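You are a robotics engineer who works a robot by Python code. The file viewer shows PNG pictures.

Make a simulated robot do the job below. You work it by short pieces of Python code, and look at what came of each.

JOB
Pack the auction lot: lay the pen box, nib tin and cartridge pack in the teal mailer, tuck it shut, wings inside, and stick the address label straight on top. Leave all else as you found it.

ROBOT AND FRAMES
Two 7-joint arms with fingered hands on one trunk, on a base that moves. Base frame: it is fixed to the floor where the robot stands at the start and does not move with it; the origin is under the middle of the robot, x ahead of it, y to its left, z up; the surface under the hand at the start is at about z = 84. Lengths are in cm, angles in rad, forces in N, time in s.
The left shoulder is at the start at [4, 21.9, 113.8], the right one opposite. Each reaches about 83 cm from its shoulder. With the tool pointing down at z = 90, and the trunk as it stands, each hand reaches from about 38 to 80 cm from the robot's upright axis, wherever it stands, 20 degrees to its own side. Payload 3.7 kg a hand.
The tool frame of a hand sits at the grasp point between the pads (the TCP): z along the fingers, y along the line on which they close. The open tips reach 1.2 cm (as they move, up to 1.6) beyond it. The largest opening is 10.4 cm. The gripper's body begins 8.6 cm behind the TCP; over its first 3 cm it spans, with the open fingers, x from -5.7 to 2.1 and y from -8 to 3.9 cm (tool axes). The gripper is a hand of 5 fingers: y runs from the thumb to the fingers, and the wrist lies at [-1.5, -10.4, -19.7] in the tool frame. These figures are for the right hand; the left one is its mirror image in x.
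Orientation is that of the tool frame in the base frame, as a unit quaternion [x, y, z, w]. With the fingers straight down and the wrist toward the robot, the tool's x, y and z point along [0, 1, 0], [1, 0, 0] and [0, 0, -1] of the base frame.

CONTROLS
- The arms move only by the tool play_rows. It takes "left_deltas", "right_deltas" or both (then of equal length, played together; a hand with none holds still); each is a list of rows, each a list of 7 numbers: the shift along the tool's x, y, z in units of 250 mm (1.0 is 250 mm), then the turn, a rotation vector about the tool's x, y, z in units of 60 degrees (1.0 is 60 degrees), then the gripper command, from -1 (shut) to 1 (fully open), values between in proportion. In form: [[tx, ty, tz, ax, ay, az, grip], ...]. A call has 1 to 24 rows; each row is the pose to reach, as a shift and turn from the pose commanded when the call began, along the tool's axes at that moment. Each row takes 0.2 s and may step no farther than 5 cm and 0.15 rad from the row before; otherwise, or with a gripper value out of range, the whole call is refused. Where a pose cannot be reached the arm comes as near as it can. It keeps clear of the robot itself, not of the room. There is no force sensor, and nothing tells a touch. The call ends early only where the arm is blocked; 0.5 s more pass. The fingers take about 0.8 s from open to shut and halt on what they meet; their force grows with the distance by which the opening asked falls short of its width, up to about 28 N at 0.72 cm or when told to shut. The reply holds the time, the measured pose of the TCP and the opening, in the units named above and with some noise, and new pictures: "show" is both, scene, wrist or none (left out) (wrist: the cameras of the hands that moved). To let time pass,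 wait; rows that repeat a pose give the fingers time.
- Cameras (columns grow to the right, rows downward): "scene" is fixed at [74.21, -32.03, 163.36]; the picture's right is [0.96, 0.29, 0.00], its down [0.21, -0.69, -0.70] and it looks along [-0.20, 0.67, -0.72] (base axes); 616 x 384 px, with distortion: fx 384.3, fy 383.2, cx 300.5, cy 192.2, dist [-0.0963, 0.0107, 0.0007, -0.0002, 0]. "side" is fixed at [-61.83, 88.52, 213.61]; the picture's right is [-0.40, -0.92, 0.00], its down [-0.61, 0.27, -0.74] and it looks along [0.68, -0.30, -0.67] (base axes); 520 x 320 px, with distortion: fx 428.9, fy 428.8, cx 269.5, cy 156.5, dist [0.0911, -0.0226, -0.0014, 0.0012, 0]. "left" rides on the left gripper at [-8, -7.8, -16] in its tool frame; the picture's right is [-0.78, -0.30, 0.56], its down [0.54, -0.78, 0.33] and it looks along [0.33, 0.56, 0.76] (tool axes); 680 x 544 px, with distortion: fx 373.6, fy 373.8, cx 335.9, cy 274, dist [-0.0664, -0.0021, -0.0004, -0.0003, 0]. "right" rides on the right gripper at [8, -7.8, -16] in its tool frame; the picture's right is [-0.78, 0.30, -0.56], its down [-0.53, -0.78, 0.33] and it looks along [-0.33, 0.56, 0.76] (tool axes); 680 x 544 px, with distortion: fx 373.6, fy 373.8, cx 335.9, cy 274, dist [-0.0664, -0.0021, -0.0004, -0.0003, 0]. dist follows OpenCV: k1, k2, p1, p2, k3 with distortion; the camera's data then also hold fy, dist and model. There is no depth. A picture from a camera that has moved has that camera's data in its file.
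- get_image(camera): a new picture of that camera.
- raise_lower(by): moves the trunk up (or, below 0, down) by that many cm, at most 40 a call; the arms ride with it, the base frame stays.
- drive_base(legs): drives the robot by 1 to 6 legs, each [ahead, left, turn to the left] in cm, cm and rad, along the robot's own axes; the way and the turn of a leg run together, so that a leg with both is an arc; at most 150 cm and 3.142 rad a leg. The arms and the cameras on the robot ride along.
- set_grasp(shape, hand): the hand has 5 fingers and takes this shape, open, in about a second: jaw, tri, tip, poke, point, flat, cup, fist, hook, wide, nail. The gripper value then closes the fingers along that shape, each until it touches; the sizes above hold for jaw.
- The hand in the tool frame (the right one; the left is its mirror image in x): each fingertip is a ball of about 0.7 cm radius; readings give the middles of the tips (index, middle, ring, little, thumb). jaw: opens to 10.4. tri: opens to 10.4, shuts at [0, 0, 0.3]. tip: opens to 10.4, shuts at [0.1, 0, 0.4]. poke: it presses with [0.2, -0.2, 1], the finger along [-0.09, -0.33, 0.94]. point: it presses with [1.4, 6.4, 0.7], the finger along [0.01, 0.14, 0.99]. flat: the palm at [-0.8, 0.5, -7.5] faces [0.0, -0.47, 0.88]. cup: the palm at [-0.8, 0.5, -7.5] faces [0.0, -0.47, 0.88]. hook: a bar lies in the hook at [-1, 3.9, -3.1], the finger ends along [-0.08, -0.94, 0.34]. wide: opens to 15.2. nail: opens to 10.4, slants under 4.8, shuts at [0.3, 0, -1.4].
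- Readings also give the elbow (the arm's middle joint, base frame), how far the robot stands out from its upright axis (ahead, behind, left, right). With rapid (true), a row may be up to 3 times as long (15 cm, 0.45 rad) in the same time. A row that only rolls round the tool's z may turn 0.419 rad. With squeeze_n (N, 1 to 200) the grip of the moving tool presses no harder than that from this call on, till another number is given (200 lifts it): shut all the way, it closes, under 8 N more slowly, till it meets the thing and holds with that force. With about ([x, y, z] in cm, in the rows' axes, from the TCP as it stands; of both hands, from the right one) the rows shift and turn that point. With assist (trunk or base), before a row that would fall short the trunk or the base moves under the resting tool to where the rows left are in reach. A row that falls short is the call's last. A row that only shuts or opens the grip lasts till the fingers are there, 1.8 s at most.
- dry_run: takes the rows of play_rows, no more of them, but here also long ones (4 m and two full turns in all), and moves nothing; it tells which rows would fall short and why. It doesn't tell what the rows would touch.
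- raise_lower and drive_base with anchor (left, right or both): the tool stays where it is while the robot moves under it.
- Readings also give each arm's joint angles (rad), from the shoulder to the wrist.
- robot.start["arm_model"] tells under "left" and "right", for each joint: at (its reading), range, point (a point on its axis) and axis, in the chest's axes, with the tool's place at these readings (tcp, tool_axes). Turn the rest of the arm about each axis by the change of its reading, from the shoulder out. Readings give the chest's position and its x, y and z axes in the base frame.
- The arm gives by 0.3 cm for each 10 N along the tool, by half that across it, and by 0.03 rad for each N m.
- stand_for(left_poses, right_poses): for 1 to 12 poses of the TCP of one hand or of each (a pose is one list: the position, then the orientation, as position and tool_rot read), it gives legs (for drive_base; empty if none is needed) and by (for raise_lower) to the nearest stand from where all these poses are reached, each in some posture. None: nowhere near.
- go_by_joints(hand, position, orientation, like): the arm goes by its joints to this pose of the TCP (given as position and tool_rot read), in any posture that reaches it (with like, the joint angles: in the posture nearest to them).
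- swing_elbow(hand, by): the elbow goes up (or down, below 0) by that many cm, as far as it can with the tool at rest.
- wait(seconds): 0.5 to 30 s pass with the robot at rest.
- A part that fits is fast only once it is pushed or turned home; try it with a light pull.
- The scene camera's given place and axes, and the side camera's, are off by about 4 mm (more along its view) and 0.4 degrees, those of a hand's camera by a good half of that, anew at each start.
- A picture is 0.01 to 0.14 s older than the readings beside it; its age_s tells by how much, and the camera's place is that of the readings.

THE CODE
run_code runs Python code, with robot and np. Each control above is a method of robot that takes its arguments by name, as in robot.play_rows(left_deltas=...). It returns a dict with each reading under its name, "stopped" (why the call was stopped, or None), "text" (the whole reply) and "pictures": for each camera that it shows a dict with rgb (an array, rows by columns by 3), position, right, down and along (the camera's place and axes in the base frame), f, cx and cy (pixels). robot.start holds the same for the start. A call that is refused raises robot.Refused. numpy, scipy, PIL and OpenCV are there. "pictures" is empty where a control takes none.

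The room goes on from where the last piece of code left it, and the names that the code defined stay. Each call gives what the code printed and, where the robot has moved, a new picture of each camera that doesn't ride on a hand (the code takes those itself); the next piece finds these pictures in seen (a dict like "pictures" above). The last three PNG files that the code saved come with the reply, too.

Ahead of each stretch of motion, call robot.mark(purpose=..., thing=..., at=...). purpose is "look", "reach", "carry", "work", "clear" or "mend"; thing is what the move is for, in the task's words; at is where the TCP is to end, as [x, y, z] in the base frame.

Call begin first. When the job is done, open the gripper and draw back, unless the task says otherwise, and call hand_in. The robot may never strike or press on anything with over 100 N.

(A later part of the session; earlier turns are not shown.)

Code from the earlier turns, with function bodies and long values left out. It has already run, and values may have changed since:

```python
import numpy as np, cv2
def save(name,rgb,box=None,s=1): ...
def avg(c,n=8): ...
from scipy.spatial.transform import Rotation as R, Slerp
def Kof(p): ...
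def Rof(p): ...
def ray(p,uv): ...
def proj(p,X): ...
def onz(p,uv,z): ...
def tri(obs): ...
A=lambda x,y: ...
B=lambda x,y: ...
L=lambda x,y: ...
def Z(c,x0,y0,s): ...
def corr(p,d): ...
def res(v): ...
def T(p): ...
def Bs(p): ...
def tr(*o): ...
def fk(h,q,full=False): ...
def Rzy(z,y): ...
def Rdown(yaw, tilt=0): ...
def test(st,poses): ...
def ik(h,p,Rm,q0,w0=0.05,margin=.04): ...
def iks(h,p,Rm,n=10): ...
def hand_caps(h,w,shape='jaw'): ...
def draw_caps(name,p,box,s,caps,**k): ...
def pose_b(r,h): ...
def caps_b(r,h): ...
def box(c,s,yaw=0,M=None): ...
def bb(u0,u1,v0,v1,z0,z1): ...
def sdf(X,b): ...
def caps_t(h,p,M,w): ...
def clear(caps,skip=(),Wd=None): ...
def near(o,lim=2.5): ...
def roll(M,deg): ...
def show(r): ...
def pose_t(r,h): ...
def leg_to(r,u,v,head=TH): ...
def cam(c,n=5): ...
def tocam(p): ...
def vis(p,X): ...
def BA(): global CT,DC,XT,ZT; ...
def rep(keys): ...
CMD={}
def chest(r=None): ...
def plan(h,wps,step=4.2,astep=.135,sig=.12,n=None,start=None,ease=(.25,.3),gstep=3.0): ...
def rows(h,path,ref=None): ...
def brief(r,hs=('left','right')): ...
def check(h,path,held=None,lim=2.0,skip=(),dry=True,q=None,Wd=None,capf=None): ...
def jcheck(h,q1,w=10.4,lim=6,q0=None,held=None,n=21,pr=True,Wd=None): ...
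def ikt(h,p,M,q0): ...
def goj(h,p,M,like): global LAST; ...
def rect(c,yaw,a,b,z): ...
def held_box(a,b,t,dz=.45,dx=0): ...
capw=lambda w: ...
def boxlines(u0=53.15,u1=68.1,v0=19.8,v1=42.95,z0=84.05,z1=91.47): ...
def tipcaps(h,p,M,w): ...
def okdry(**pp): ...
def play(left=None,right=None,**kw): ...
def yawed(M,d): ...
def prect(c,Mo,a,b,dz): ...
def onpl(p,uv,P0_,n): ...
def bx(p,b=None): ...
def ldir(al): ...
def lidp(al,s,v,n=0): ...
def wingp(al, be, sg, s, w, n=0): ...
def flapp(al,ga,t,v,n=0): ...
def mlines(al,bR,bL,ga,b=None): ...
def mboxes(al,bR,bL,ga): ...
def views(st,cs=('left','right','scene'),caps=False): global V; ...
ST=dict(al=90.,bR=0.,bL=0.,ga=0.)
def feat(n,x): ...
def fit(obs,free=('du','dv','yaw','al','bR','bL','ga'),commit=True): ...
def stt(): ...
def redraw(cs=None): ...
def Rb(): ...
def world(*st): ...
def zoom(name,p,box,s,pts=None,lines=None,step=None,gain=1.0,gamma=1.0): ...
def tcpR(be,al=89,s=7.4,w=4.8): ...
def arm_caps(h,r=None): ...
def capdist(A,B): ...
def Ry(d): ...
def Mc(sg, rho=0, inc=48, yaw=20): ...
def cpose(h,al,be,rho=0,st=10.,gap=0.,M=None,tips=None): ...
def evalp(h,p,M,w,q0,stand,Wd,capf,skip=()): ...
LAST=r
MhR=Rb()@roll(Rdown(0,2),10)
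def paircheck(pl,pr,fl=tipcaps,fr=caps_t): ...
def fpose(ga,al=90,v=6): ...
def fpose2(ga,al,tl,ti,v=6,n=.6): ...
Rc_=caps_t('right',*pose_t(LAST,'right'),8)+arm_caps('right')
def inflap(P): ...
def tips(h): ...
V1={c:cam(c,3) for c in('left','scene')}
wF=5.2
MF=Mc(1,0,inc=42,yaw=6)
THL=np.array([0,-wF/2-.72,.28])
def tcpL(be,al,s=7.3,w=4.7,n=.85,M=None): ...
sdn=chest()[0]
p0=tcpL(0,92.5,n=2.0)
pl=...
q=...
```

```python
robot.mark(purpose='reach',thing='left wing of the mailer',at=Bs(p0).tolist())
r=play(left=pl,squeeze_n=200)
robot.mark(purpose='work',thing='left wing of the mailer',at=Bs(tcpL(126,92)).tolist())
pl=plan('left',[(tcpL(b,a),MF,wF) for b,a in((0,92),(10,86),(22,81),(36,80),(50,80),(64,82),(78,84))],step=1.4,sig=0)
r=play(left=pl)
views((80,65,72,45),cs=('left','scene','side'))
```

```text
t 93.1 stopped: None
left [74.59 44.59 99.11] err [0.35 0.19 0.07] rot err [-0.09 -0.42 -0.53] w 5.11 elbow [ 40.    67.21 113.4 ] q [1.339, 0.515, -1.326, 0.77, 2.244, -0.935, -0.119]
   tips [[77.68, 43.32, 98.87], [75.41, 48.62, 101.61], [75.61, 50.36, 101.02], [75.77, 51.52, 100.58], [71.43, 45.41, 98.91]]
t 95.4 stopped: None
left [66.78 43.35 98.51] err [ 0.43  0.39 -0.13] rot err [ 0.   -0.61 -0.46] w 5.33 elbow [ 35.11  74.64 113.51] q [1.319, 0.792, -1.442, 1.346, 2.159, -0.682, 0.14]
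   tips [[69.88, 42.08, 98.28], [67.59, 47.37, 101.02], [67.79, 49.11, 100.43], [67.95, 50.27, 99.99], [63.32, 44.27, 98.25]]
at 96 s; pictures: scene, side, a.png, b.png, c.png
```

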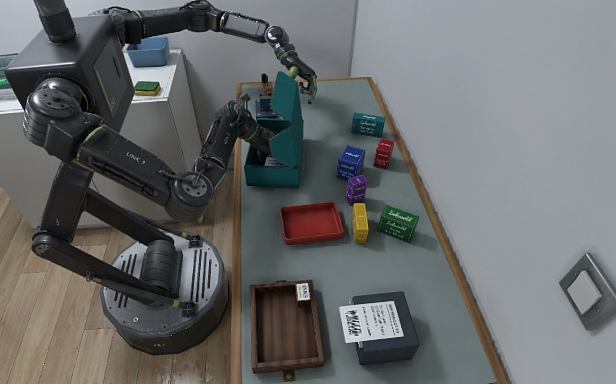

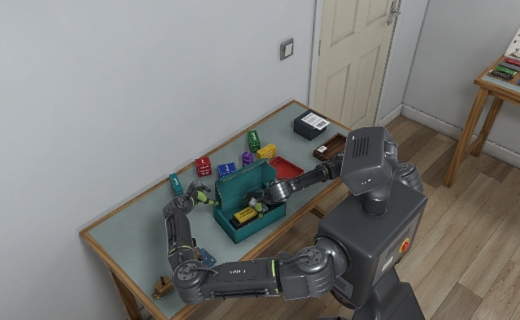

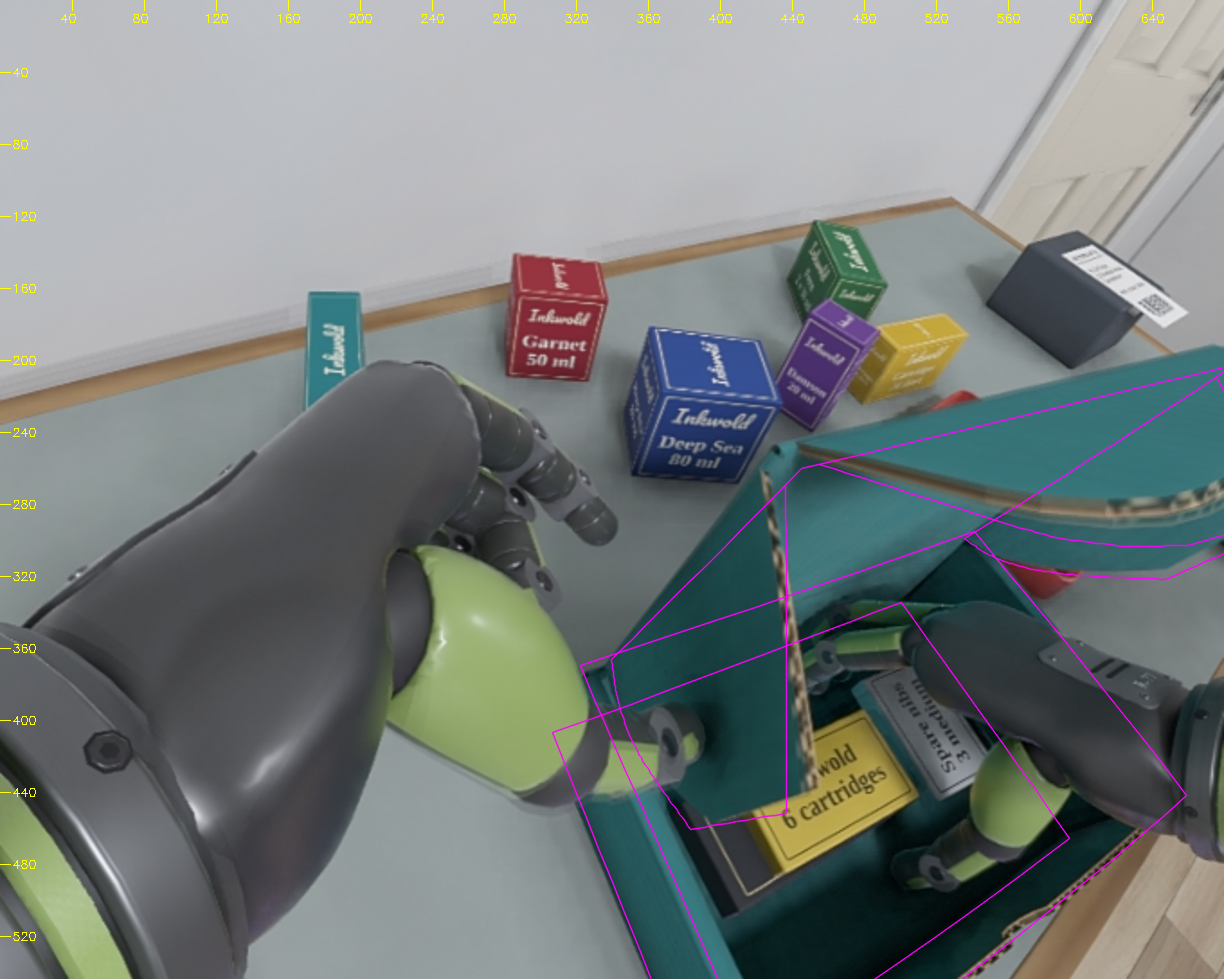

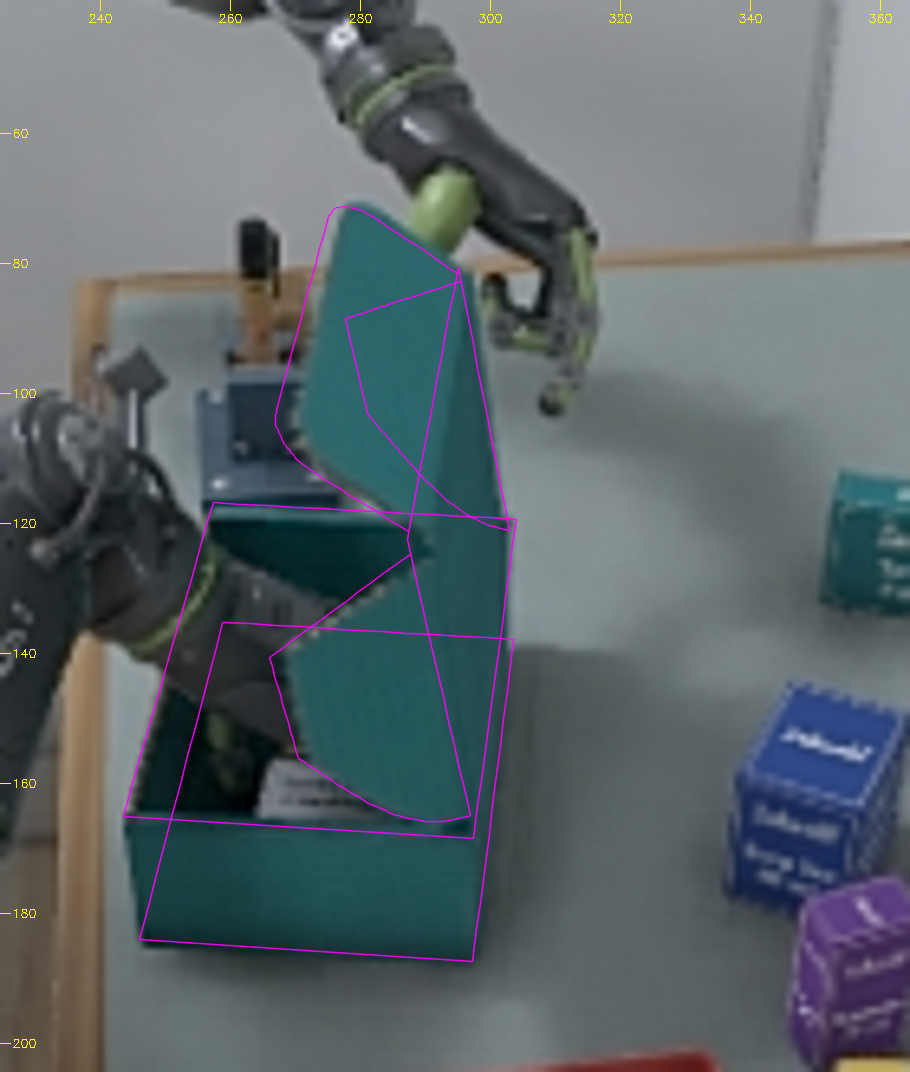

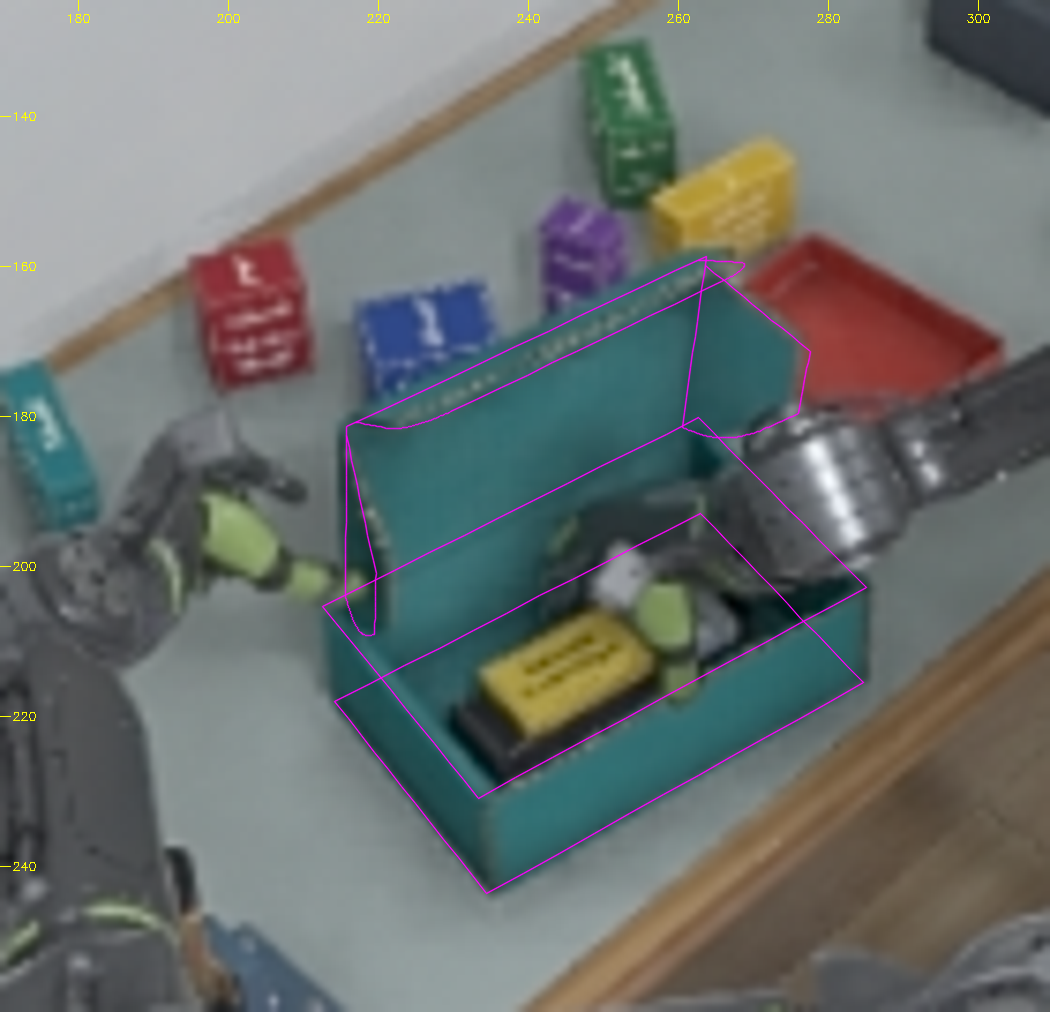

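```python
Me=R.from_rotvec(np.radians([-.05,-.45,-.45])).as_matrix()
CMD['left']=(CMD['left'][0]+[.35,.2,0],Me@CMD['left'][1])
pl=plan('left',[(tcpL(b,a),MF,wF) for b,a in((90,86),(103,89),(116,91),(128,92))],step=1.4,sig=0)
r=play(left=pl)
views((92,65,127,45),cs=('left','scene','side'))
```

```text
t 97.6 stopped: None
left [66.92 38.86 99.35] err [0.15 0.09 0.07] rot err [-0.17  0.2   0.12] w 5.21 elbow [ 36.8   72.86 114.7 ] q [1.391, 0.721, -1.532, 1.375, 2.103, -0.6, 0.284]
   tips [[70.03, 37.63, 99.08], [67.79, 42.97, 101.81], [67.9, 44.65, 101.24], [68.04, 45.81, 100.79], [63.6, 39.62, 99.12]]
at 98 s; pictures: scene, side, a.png, b.png, c.png
```

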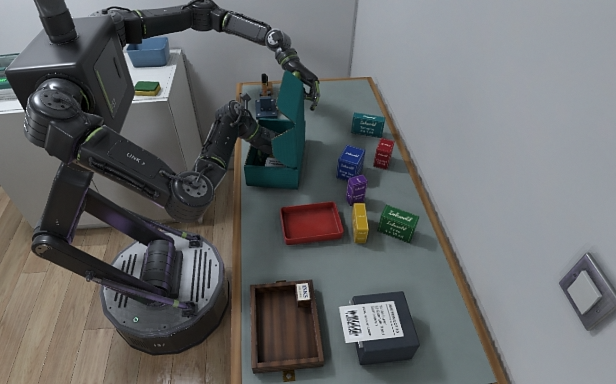

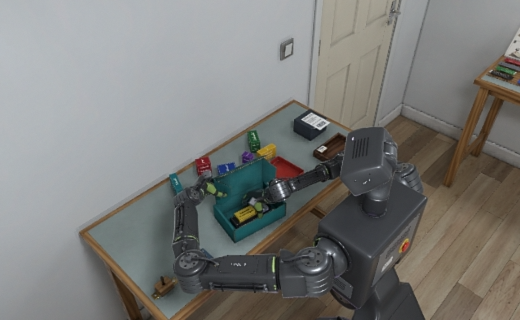

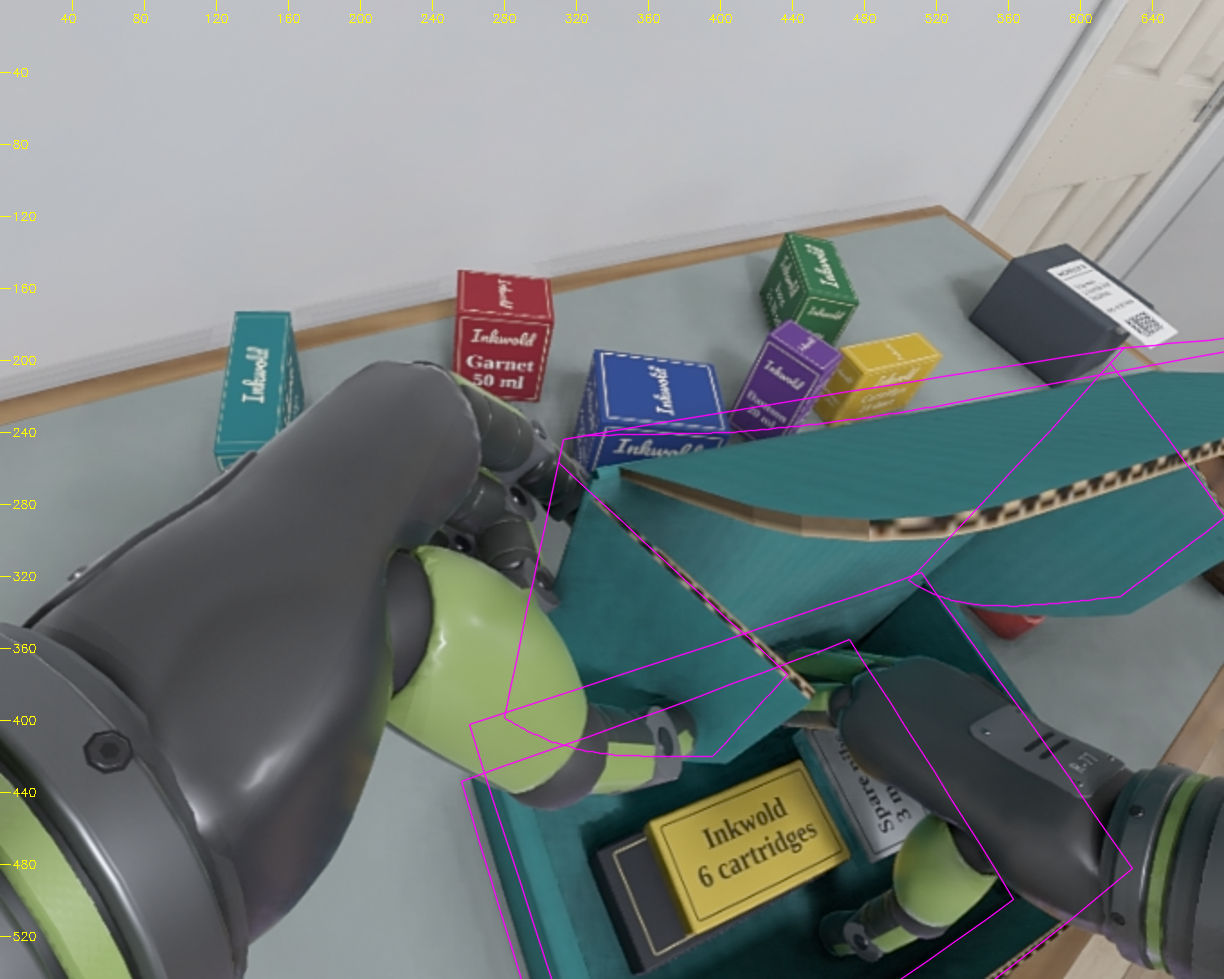

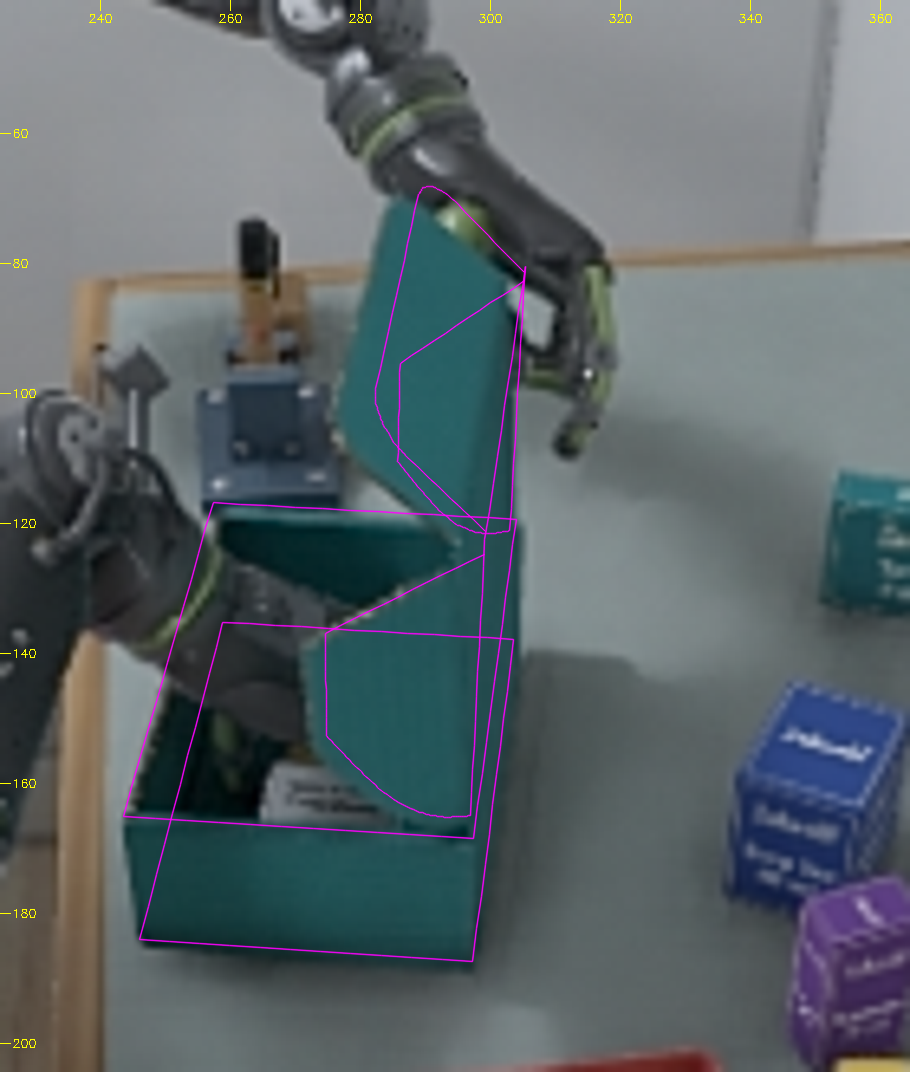

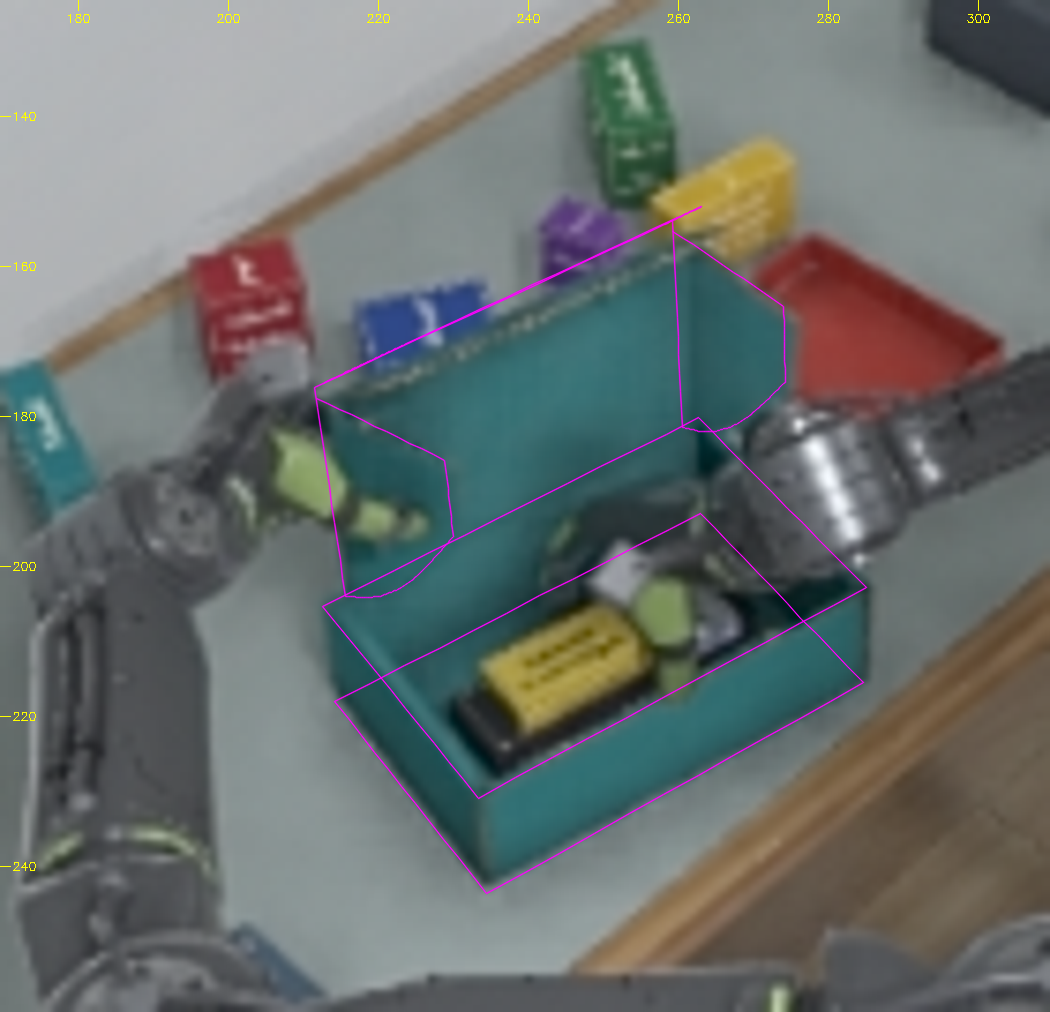

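```python
x=fit({'left':[('wLt',(811,697)),('lidL',(596,470)),('wLb',(725,763)),('wRb',(1131,614)),('BLb',(473,782))],
     'scene':[('FR',(124,818)),('wRt',(300,645))],'side':[('FL',(484,798)),('FLb',(488,893)),('FRb',(869,680))]},free=('al','bR','bL','du','dv','yaw'))
wC=4.0
TIPS={'left':(np.array([-.05,wC/2+.6,.35]),np.array([0,-wC/2-.72,.27])),'right':(np.array([.6,wC/2+.62,.42]),np.array([0,-wC/2-.72,.27]))}
pLp,MLp=cpose('left',91,50,0,st=10.5,gap=.5);pRp,MRp=cpose('right',91,52,0,st=10.5,gap=.5)
pl=plan('left',[(tcpL(105,88),MF,wF),(tcpL(75,90,s=8.3),MF,wF),(pLp,MLp,wC)],step=1.6,sig=.6,gstep=.7)
pr=plan('right',[(bx([60,30.5,94]),MhR,7),(bx([55.5,28,99]),Rb()@roll(Rdown(0,5),20),5),(bx([54.5,16,102.5]),Rb()@roll(Rdown(10,3),38),wC),(bx([61,13.5,104]),MRp,wC),(pRp+Rb()@[0,-2,1.5],MRp,wC),(pRp,MRp,wC)],sig=.7)
pr=[(CMD['right'][0],CMD['right'][1],8)]*3+pr
print(pLp,pRp)
check('left',pl,lim=1.5,Wd=world(91,65,60,46),capf=tipcaps,skip=('wingL','wingL2'),dry=False)
check('right',pr,lim=2,Wd=world(91,65,60,46),dry=False);paircheck(pl,pr)
for h,p,M,cf in(('left',pLp,MLp,tipcaps),('right',pRp,MRp,caps_t)): print(near(clear(cf(h,p,M,wC),Wd=world(91,65,60,46)),1.5))
```

```text
{'du': -2.03, 'dv': 0.36, 'yaw': -11.62, 'al': 88.88, 'bR': 66.15, 'bL': 19.12, 'ga': 47.47} res mm [103.5   2.1 108.2   1.    3.2   4.    0.9   2.1   2.6   2. ]
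[ 67.67  43.92 102.41] [ 62.33  17.28 102.41]
left 7 rows; ik err 0.0 q end [ 1.43  0.65 -1.41  1.06  2.24 -1.04 -0.12] elbow [ 38.49  71.02 115.93] 
   near {'lid': (0.8, 'f0', 1)}
right 16 rows; ik err 0.0 q end [ 1.04  0.93 -0.94  1.74  1.49 -0.88  0.74] elbow [ 30.68 -14.99 109.89] 
   near {'table': (-0.4, 'th', 0), 'back': (0.6, 'f3', 0), 'tin': (0.6, 'f3', 3), 'lid': (0.8, 'f3', 3), 'front': (0.9, 'th', 3), 'wingR': (1.0, 'th', 15), 'wingR2': (1.0, 'f0', 15), 'penbox': (1.4, 'f0', 3), 'pack': (1.5, 'th', 0)}
pair [8.7, 9.7, 10.5, 11.7, 12.7, 13.4, 15.3, 17.9, 21.1, 24.6, 26.9, 27.5, 26.8, 25.1, 23.4, 22.8]
{'wingL': (0.9, 'th')}
{'wingR': (1.0, 'th'), 'wingR2': (1.0, 'f0'), 'lid': (1.1, 'f0')}
at 98 s; pictures: none, as the robot has not moved
```

```python
import inspect
ST['bL']=122.
views((89,66,122,47))
print(TIPS,wC)
```

```text
{'left': (array([-0.05,  2.6 ,  0.35]), array([ 0.  , -2.72,  0.27])), 'right': (array([0.6 , 2.62, 0.42]), array([ 0.  , -2.72,  0.27]))} 4.0
at 98 s; pictures: a.png, b.png, c.png
```

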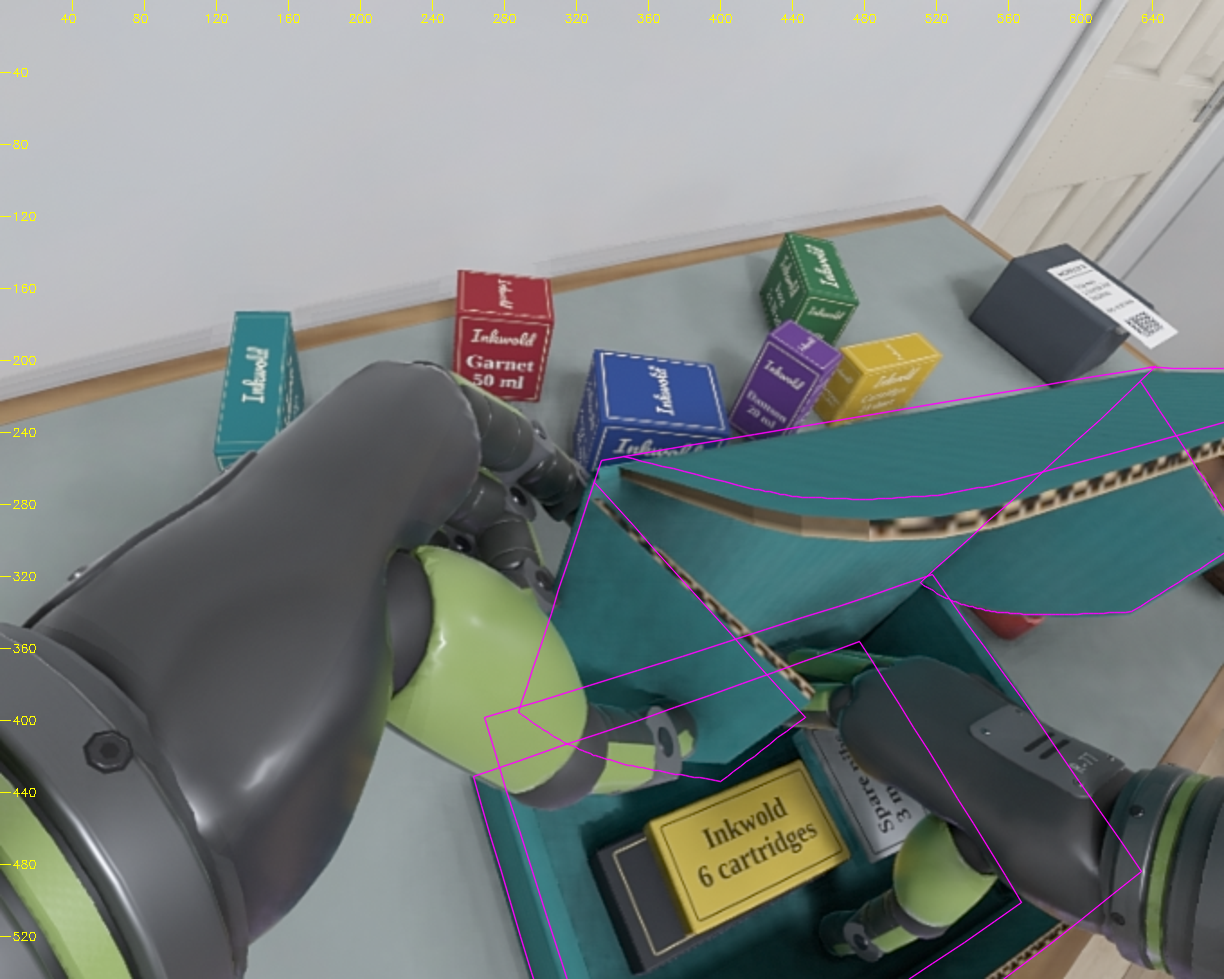

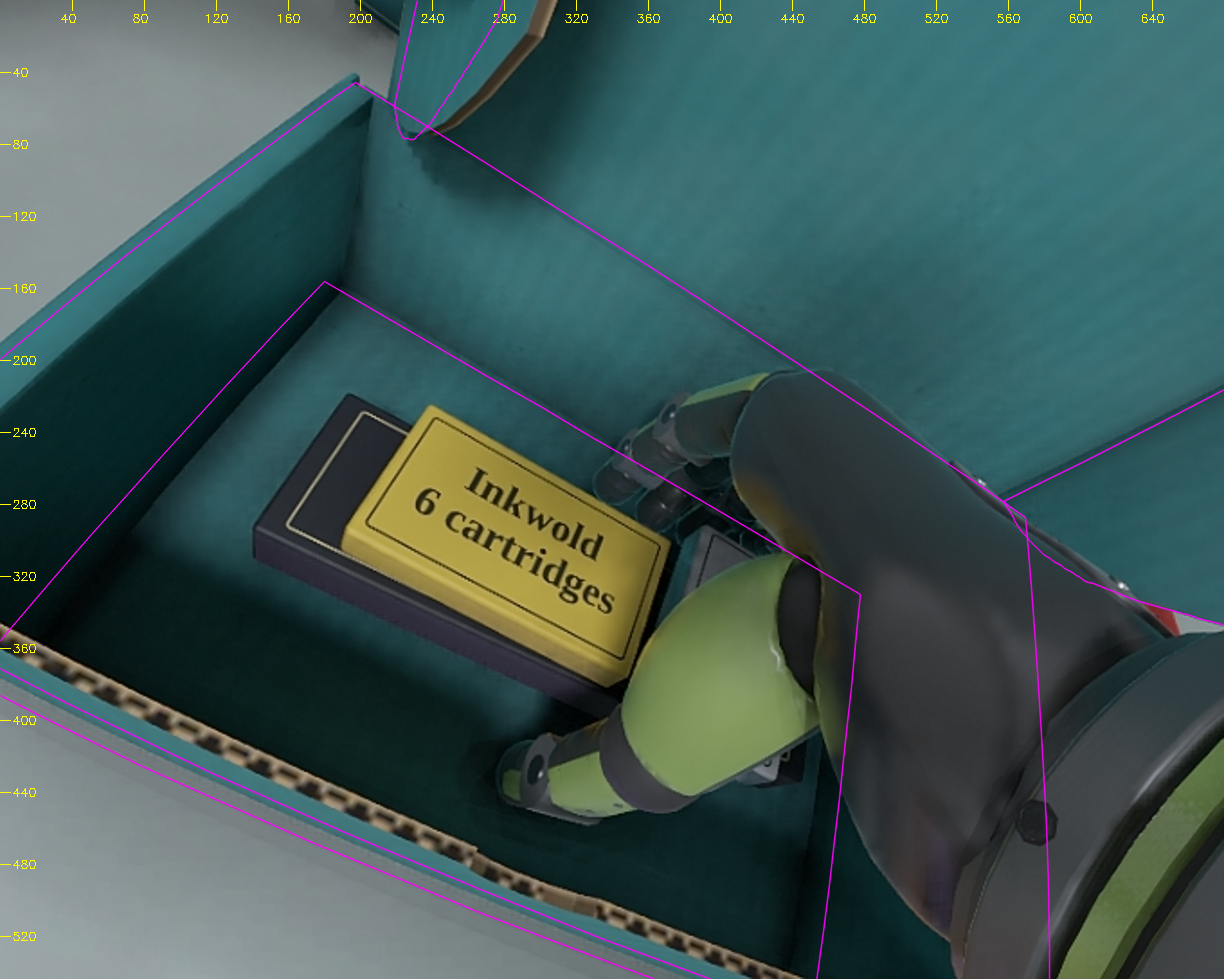

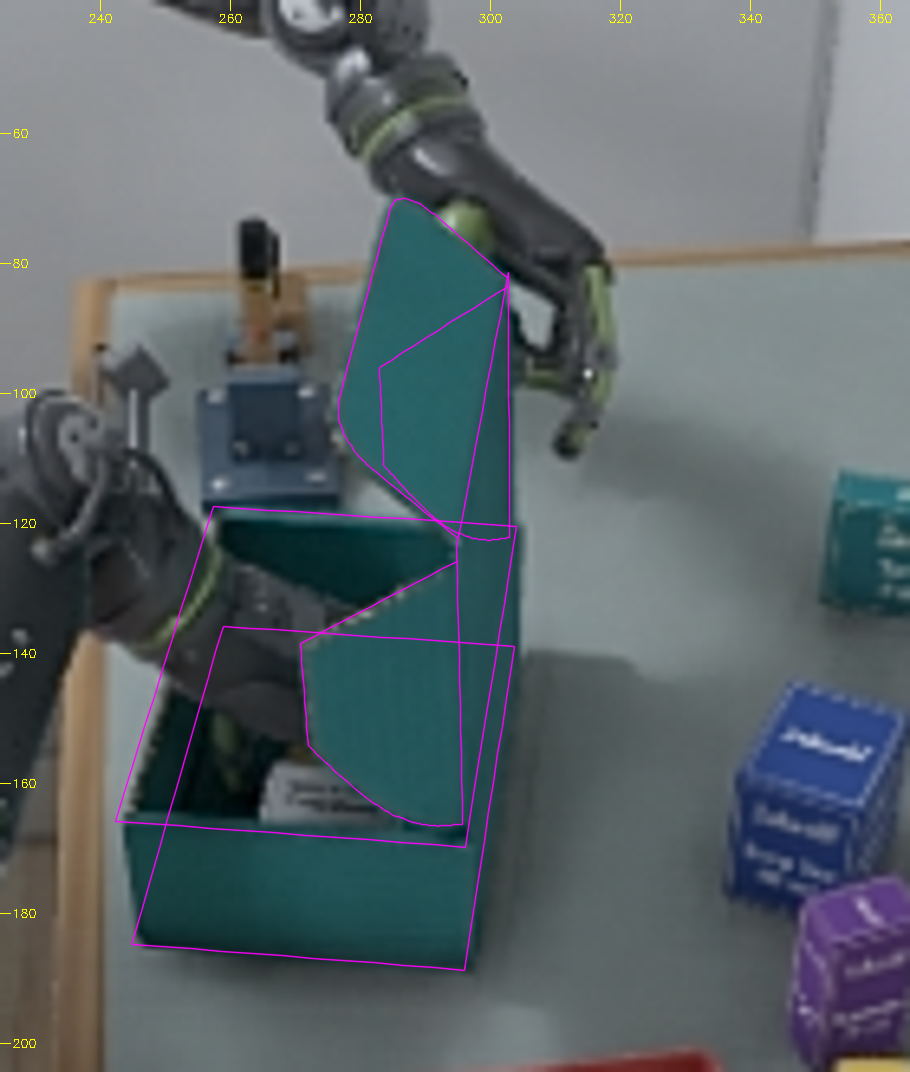

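```python
robot.mark(purpose='reach',thing='wings of the teal mailer',at=Bs(pRp).tolist())
r=play(left=pl,right=pr,squeeze_n=200)
ST.update(al=90.,bR=65.,bL=60.,ga=46.)
views(stt())
print(tips('left'),tips('right'))
```

```text
t 101.4 stopped: None
left [ 67.72  43.63 102.5 ] err [ 0.06 -0.29  0.09] rot err [0.18 0.27 0.03] w 4.06 elbow [ 38.32  71.13 116.65] q [1.442, 0.654, -1.422, 1.075, 2.244, -1.033, -0.115]
   tips [[69.84, 42.06, 102.18], [69.4, 47.07, 105.44], [70.05, 48.76, 105.01], [70.71, 49.9, 104.7], [65.27, 44.91, 102.29]]
right [ 62.33  16.95 102.4 ] err [-0.   -0.33 -0.01] rot err [-0.18  0.21  0.01] w 4.06 elbow [ 30.26 -15.14 110.14] q [1.044, 0.939, -0.944, 1.744, 1.494, -0.887, 0.74]
   tips [[64.94, 17.98, 102.53], [65.01, 16.84, 101.34], [65.26, 15.39, 100.51], [65.87, 13.48, 100.41], [59.53, 16.77, 102.24]]
[[ 69.84  42.06 102.18]
 [ 69.4   47.07 105.44]
 [ 70.05  48.76 105.01]
 [ 70.71  49.9  104.7 ]
 [ 65.27  44.91 102.29]] [[ 64.94  17.98 102.53]
 [ 65.01  16.84 101.34]
 [ 65.26  15.39 100.51]
 [ 65.87  13.48 100.41]
 [ 59.53  16.77 102.24]]
at 101 s; pictures: scene, side, a.png, b.png, c.png
```

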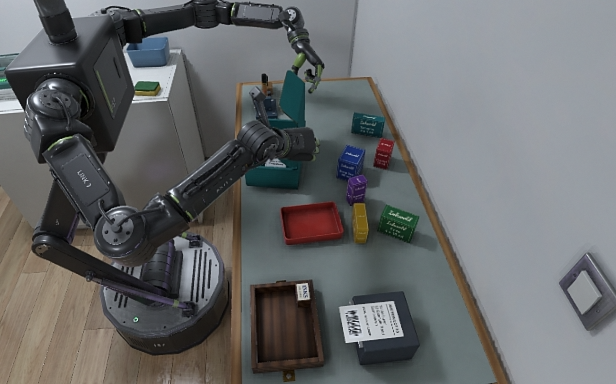

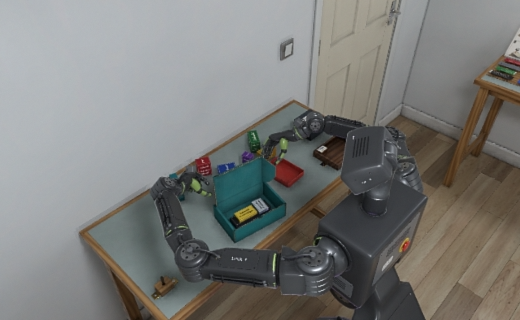

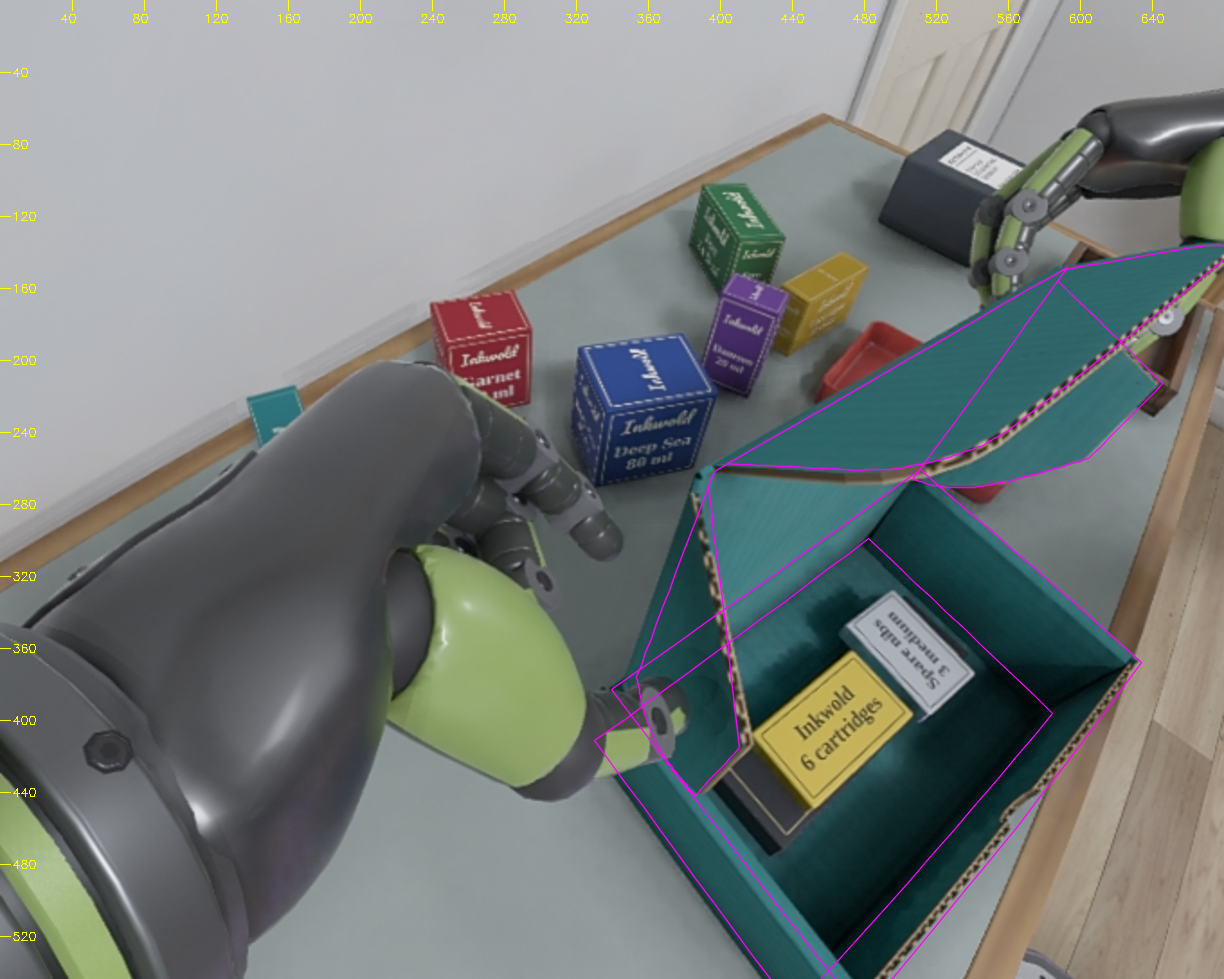

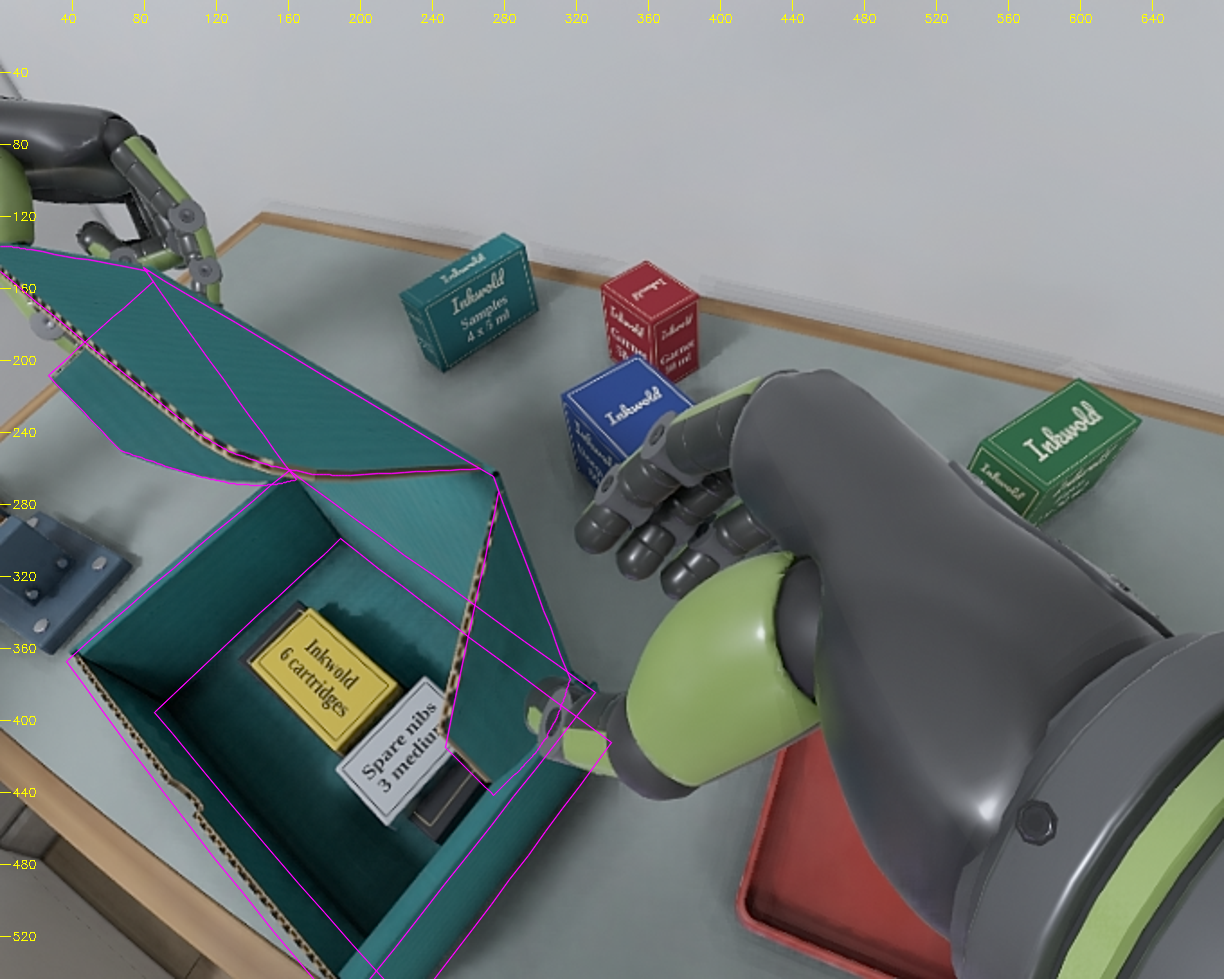

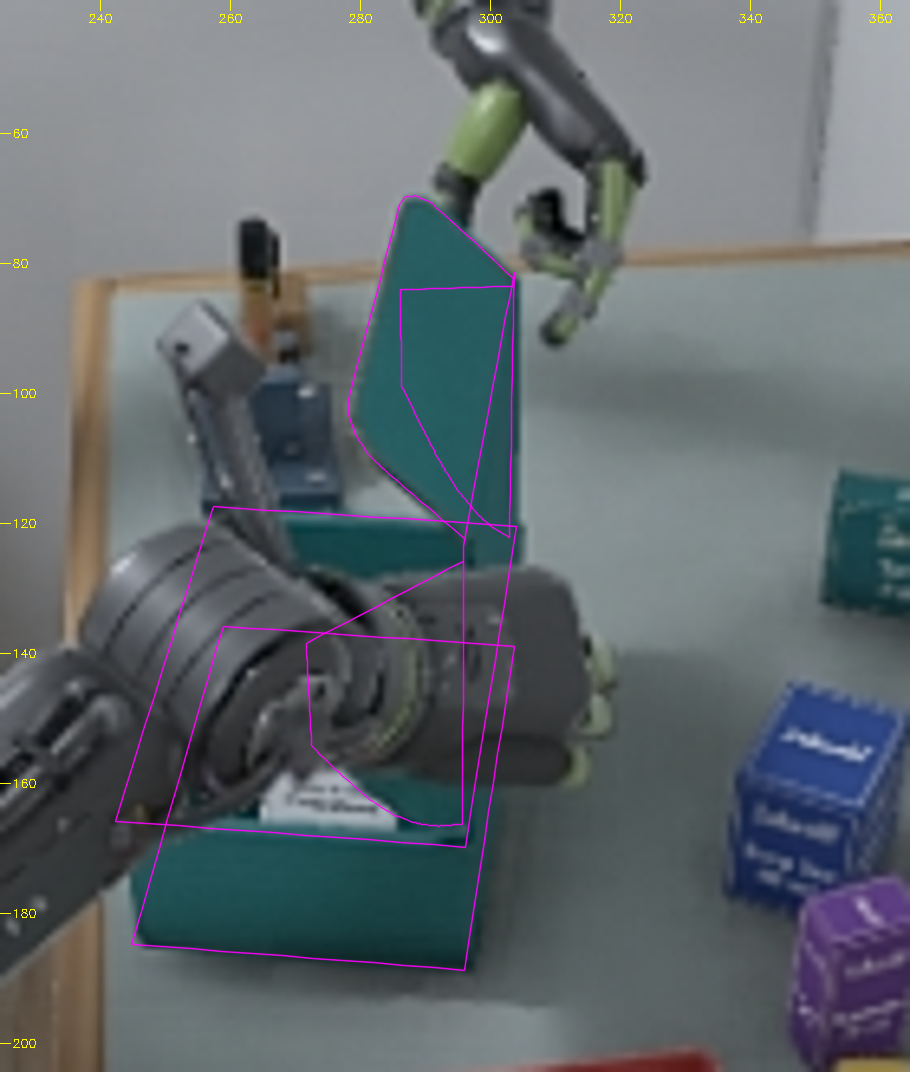

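```python
x=fit({'left':[('FR',(1135,658)),('wRt',(1162,384)),('wRb',(1090,457)),('wLt',(749,744)),('wLb',(702,795)),('lidL',(707,465)),('lidR',(1066,268))],
'right':[('FL',(73,655)),('wLt',(49,375)),('wLb',(123,452)),('wRt',(446,742)),('wRb',(490,785)),('lidR',(493,470)),('lidL',(147,269))]},free=('du','dv','yaw','al','bR','bL'))
for i in range(4):
    g=robot.get_image(camera='left')
    try: print(pose_t(g,'left')[0],pose_t(g,'right')[0])
    except Exception as e: print(e,g.keys());break
print(chest())
redraw()
```

```text
{'du': -1.78, 'dv': 0.38, 'yaw': -11.76, 'al': 89.46, 'bR': 65.63, 'bL': 63.47, 'ga': 46.0} res mm [1.7 1.8 3.6 0.8 1.9 1.2 1.3 2.3 2.  0.7 0.6 1.9 0.8 2. ]
'left_position' dict_keys(['stopped', 'text', 'taken', 'pictures'])
(array([  8.63,  31.29, 119.35]), array([[ 1., -0.,  0.],
       [ 0.,  1., -0.],
       [-0.,  0.,  1.]]))
at 101 s; pictures: a.png, b.png, c.png
```

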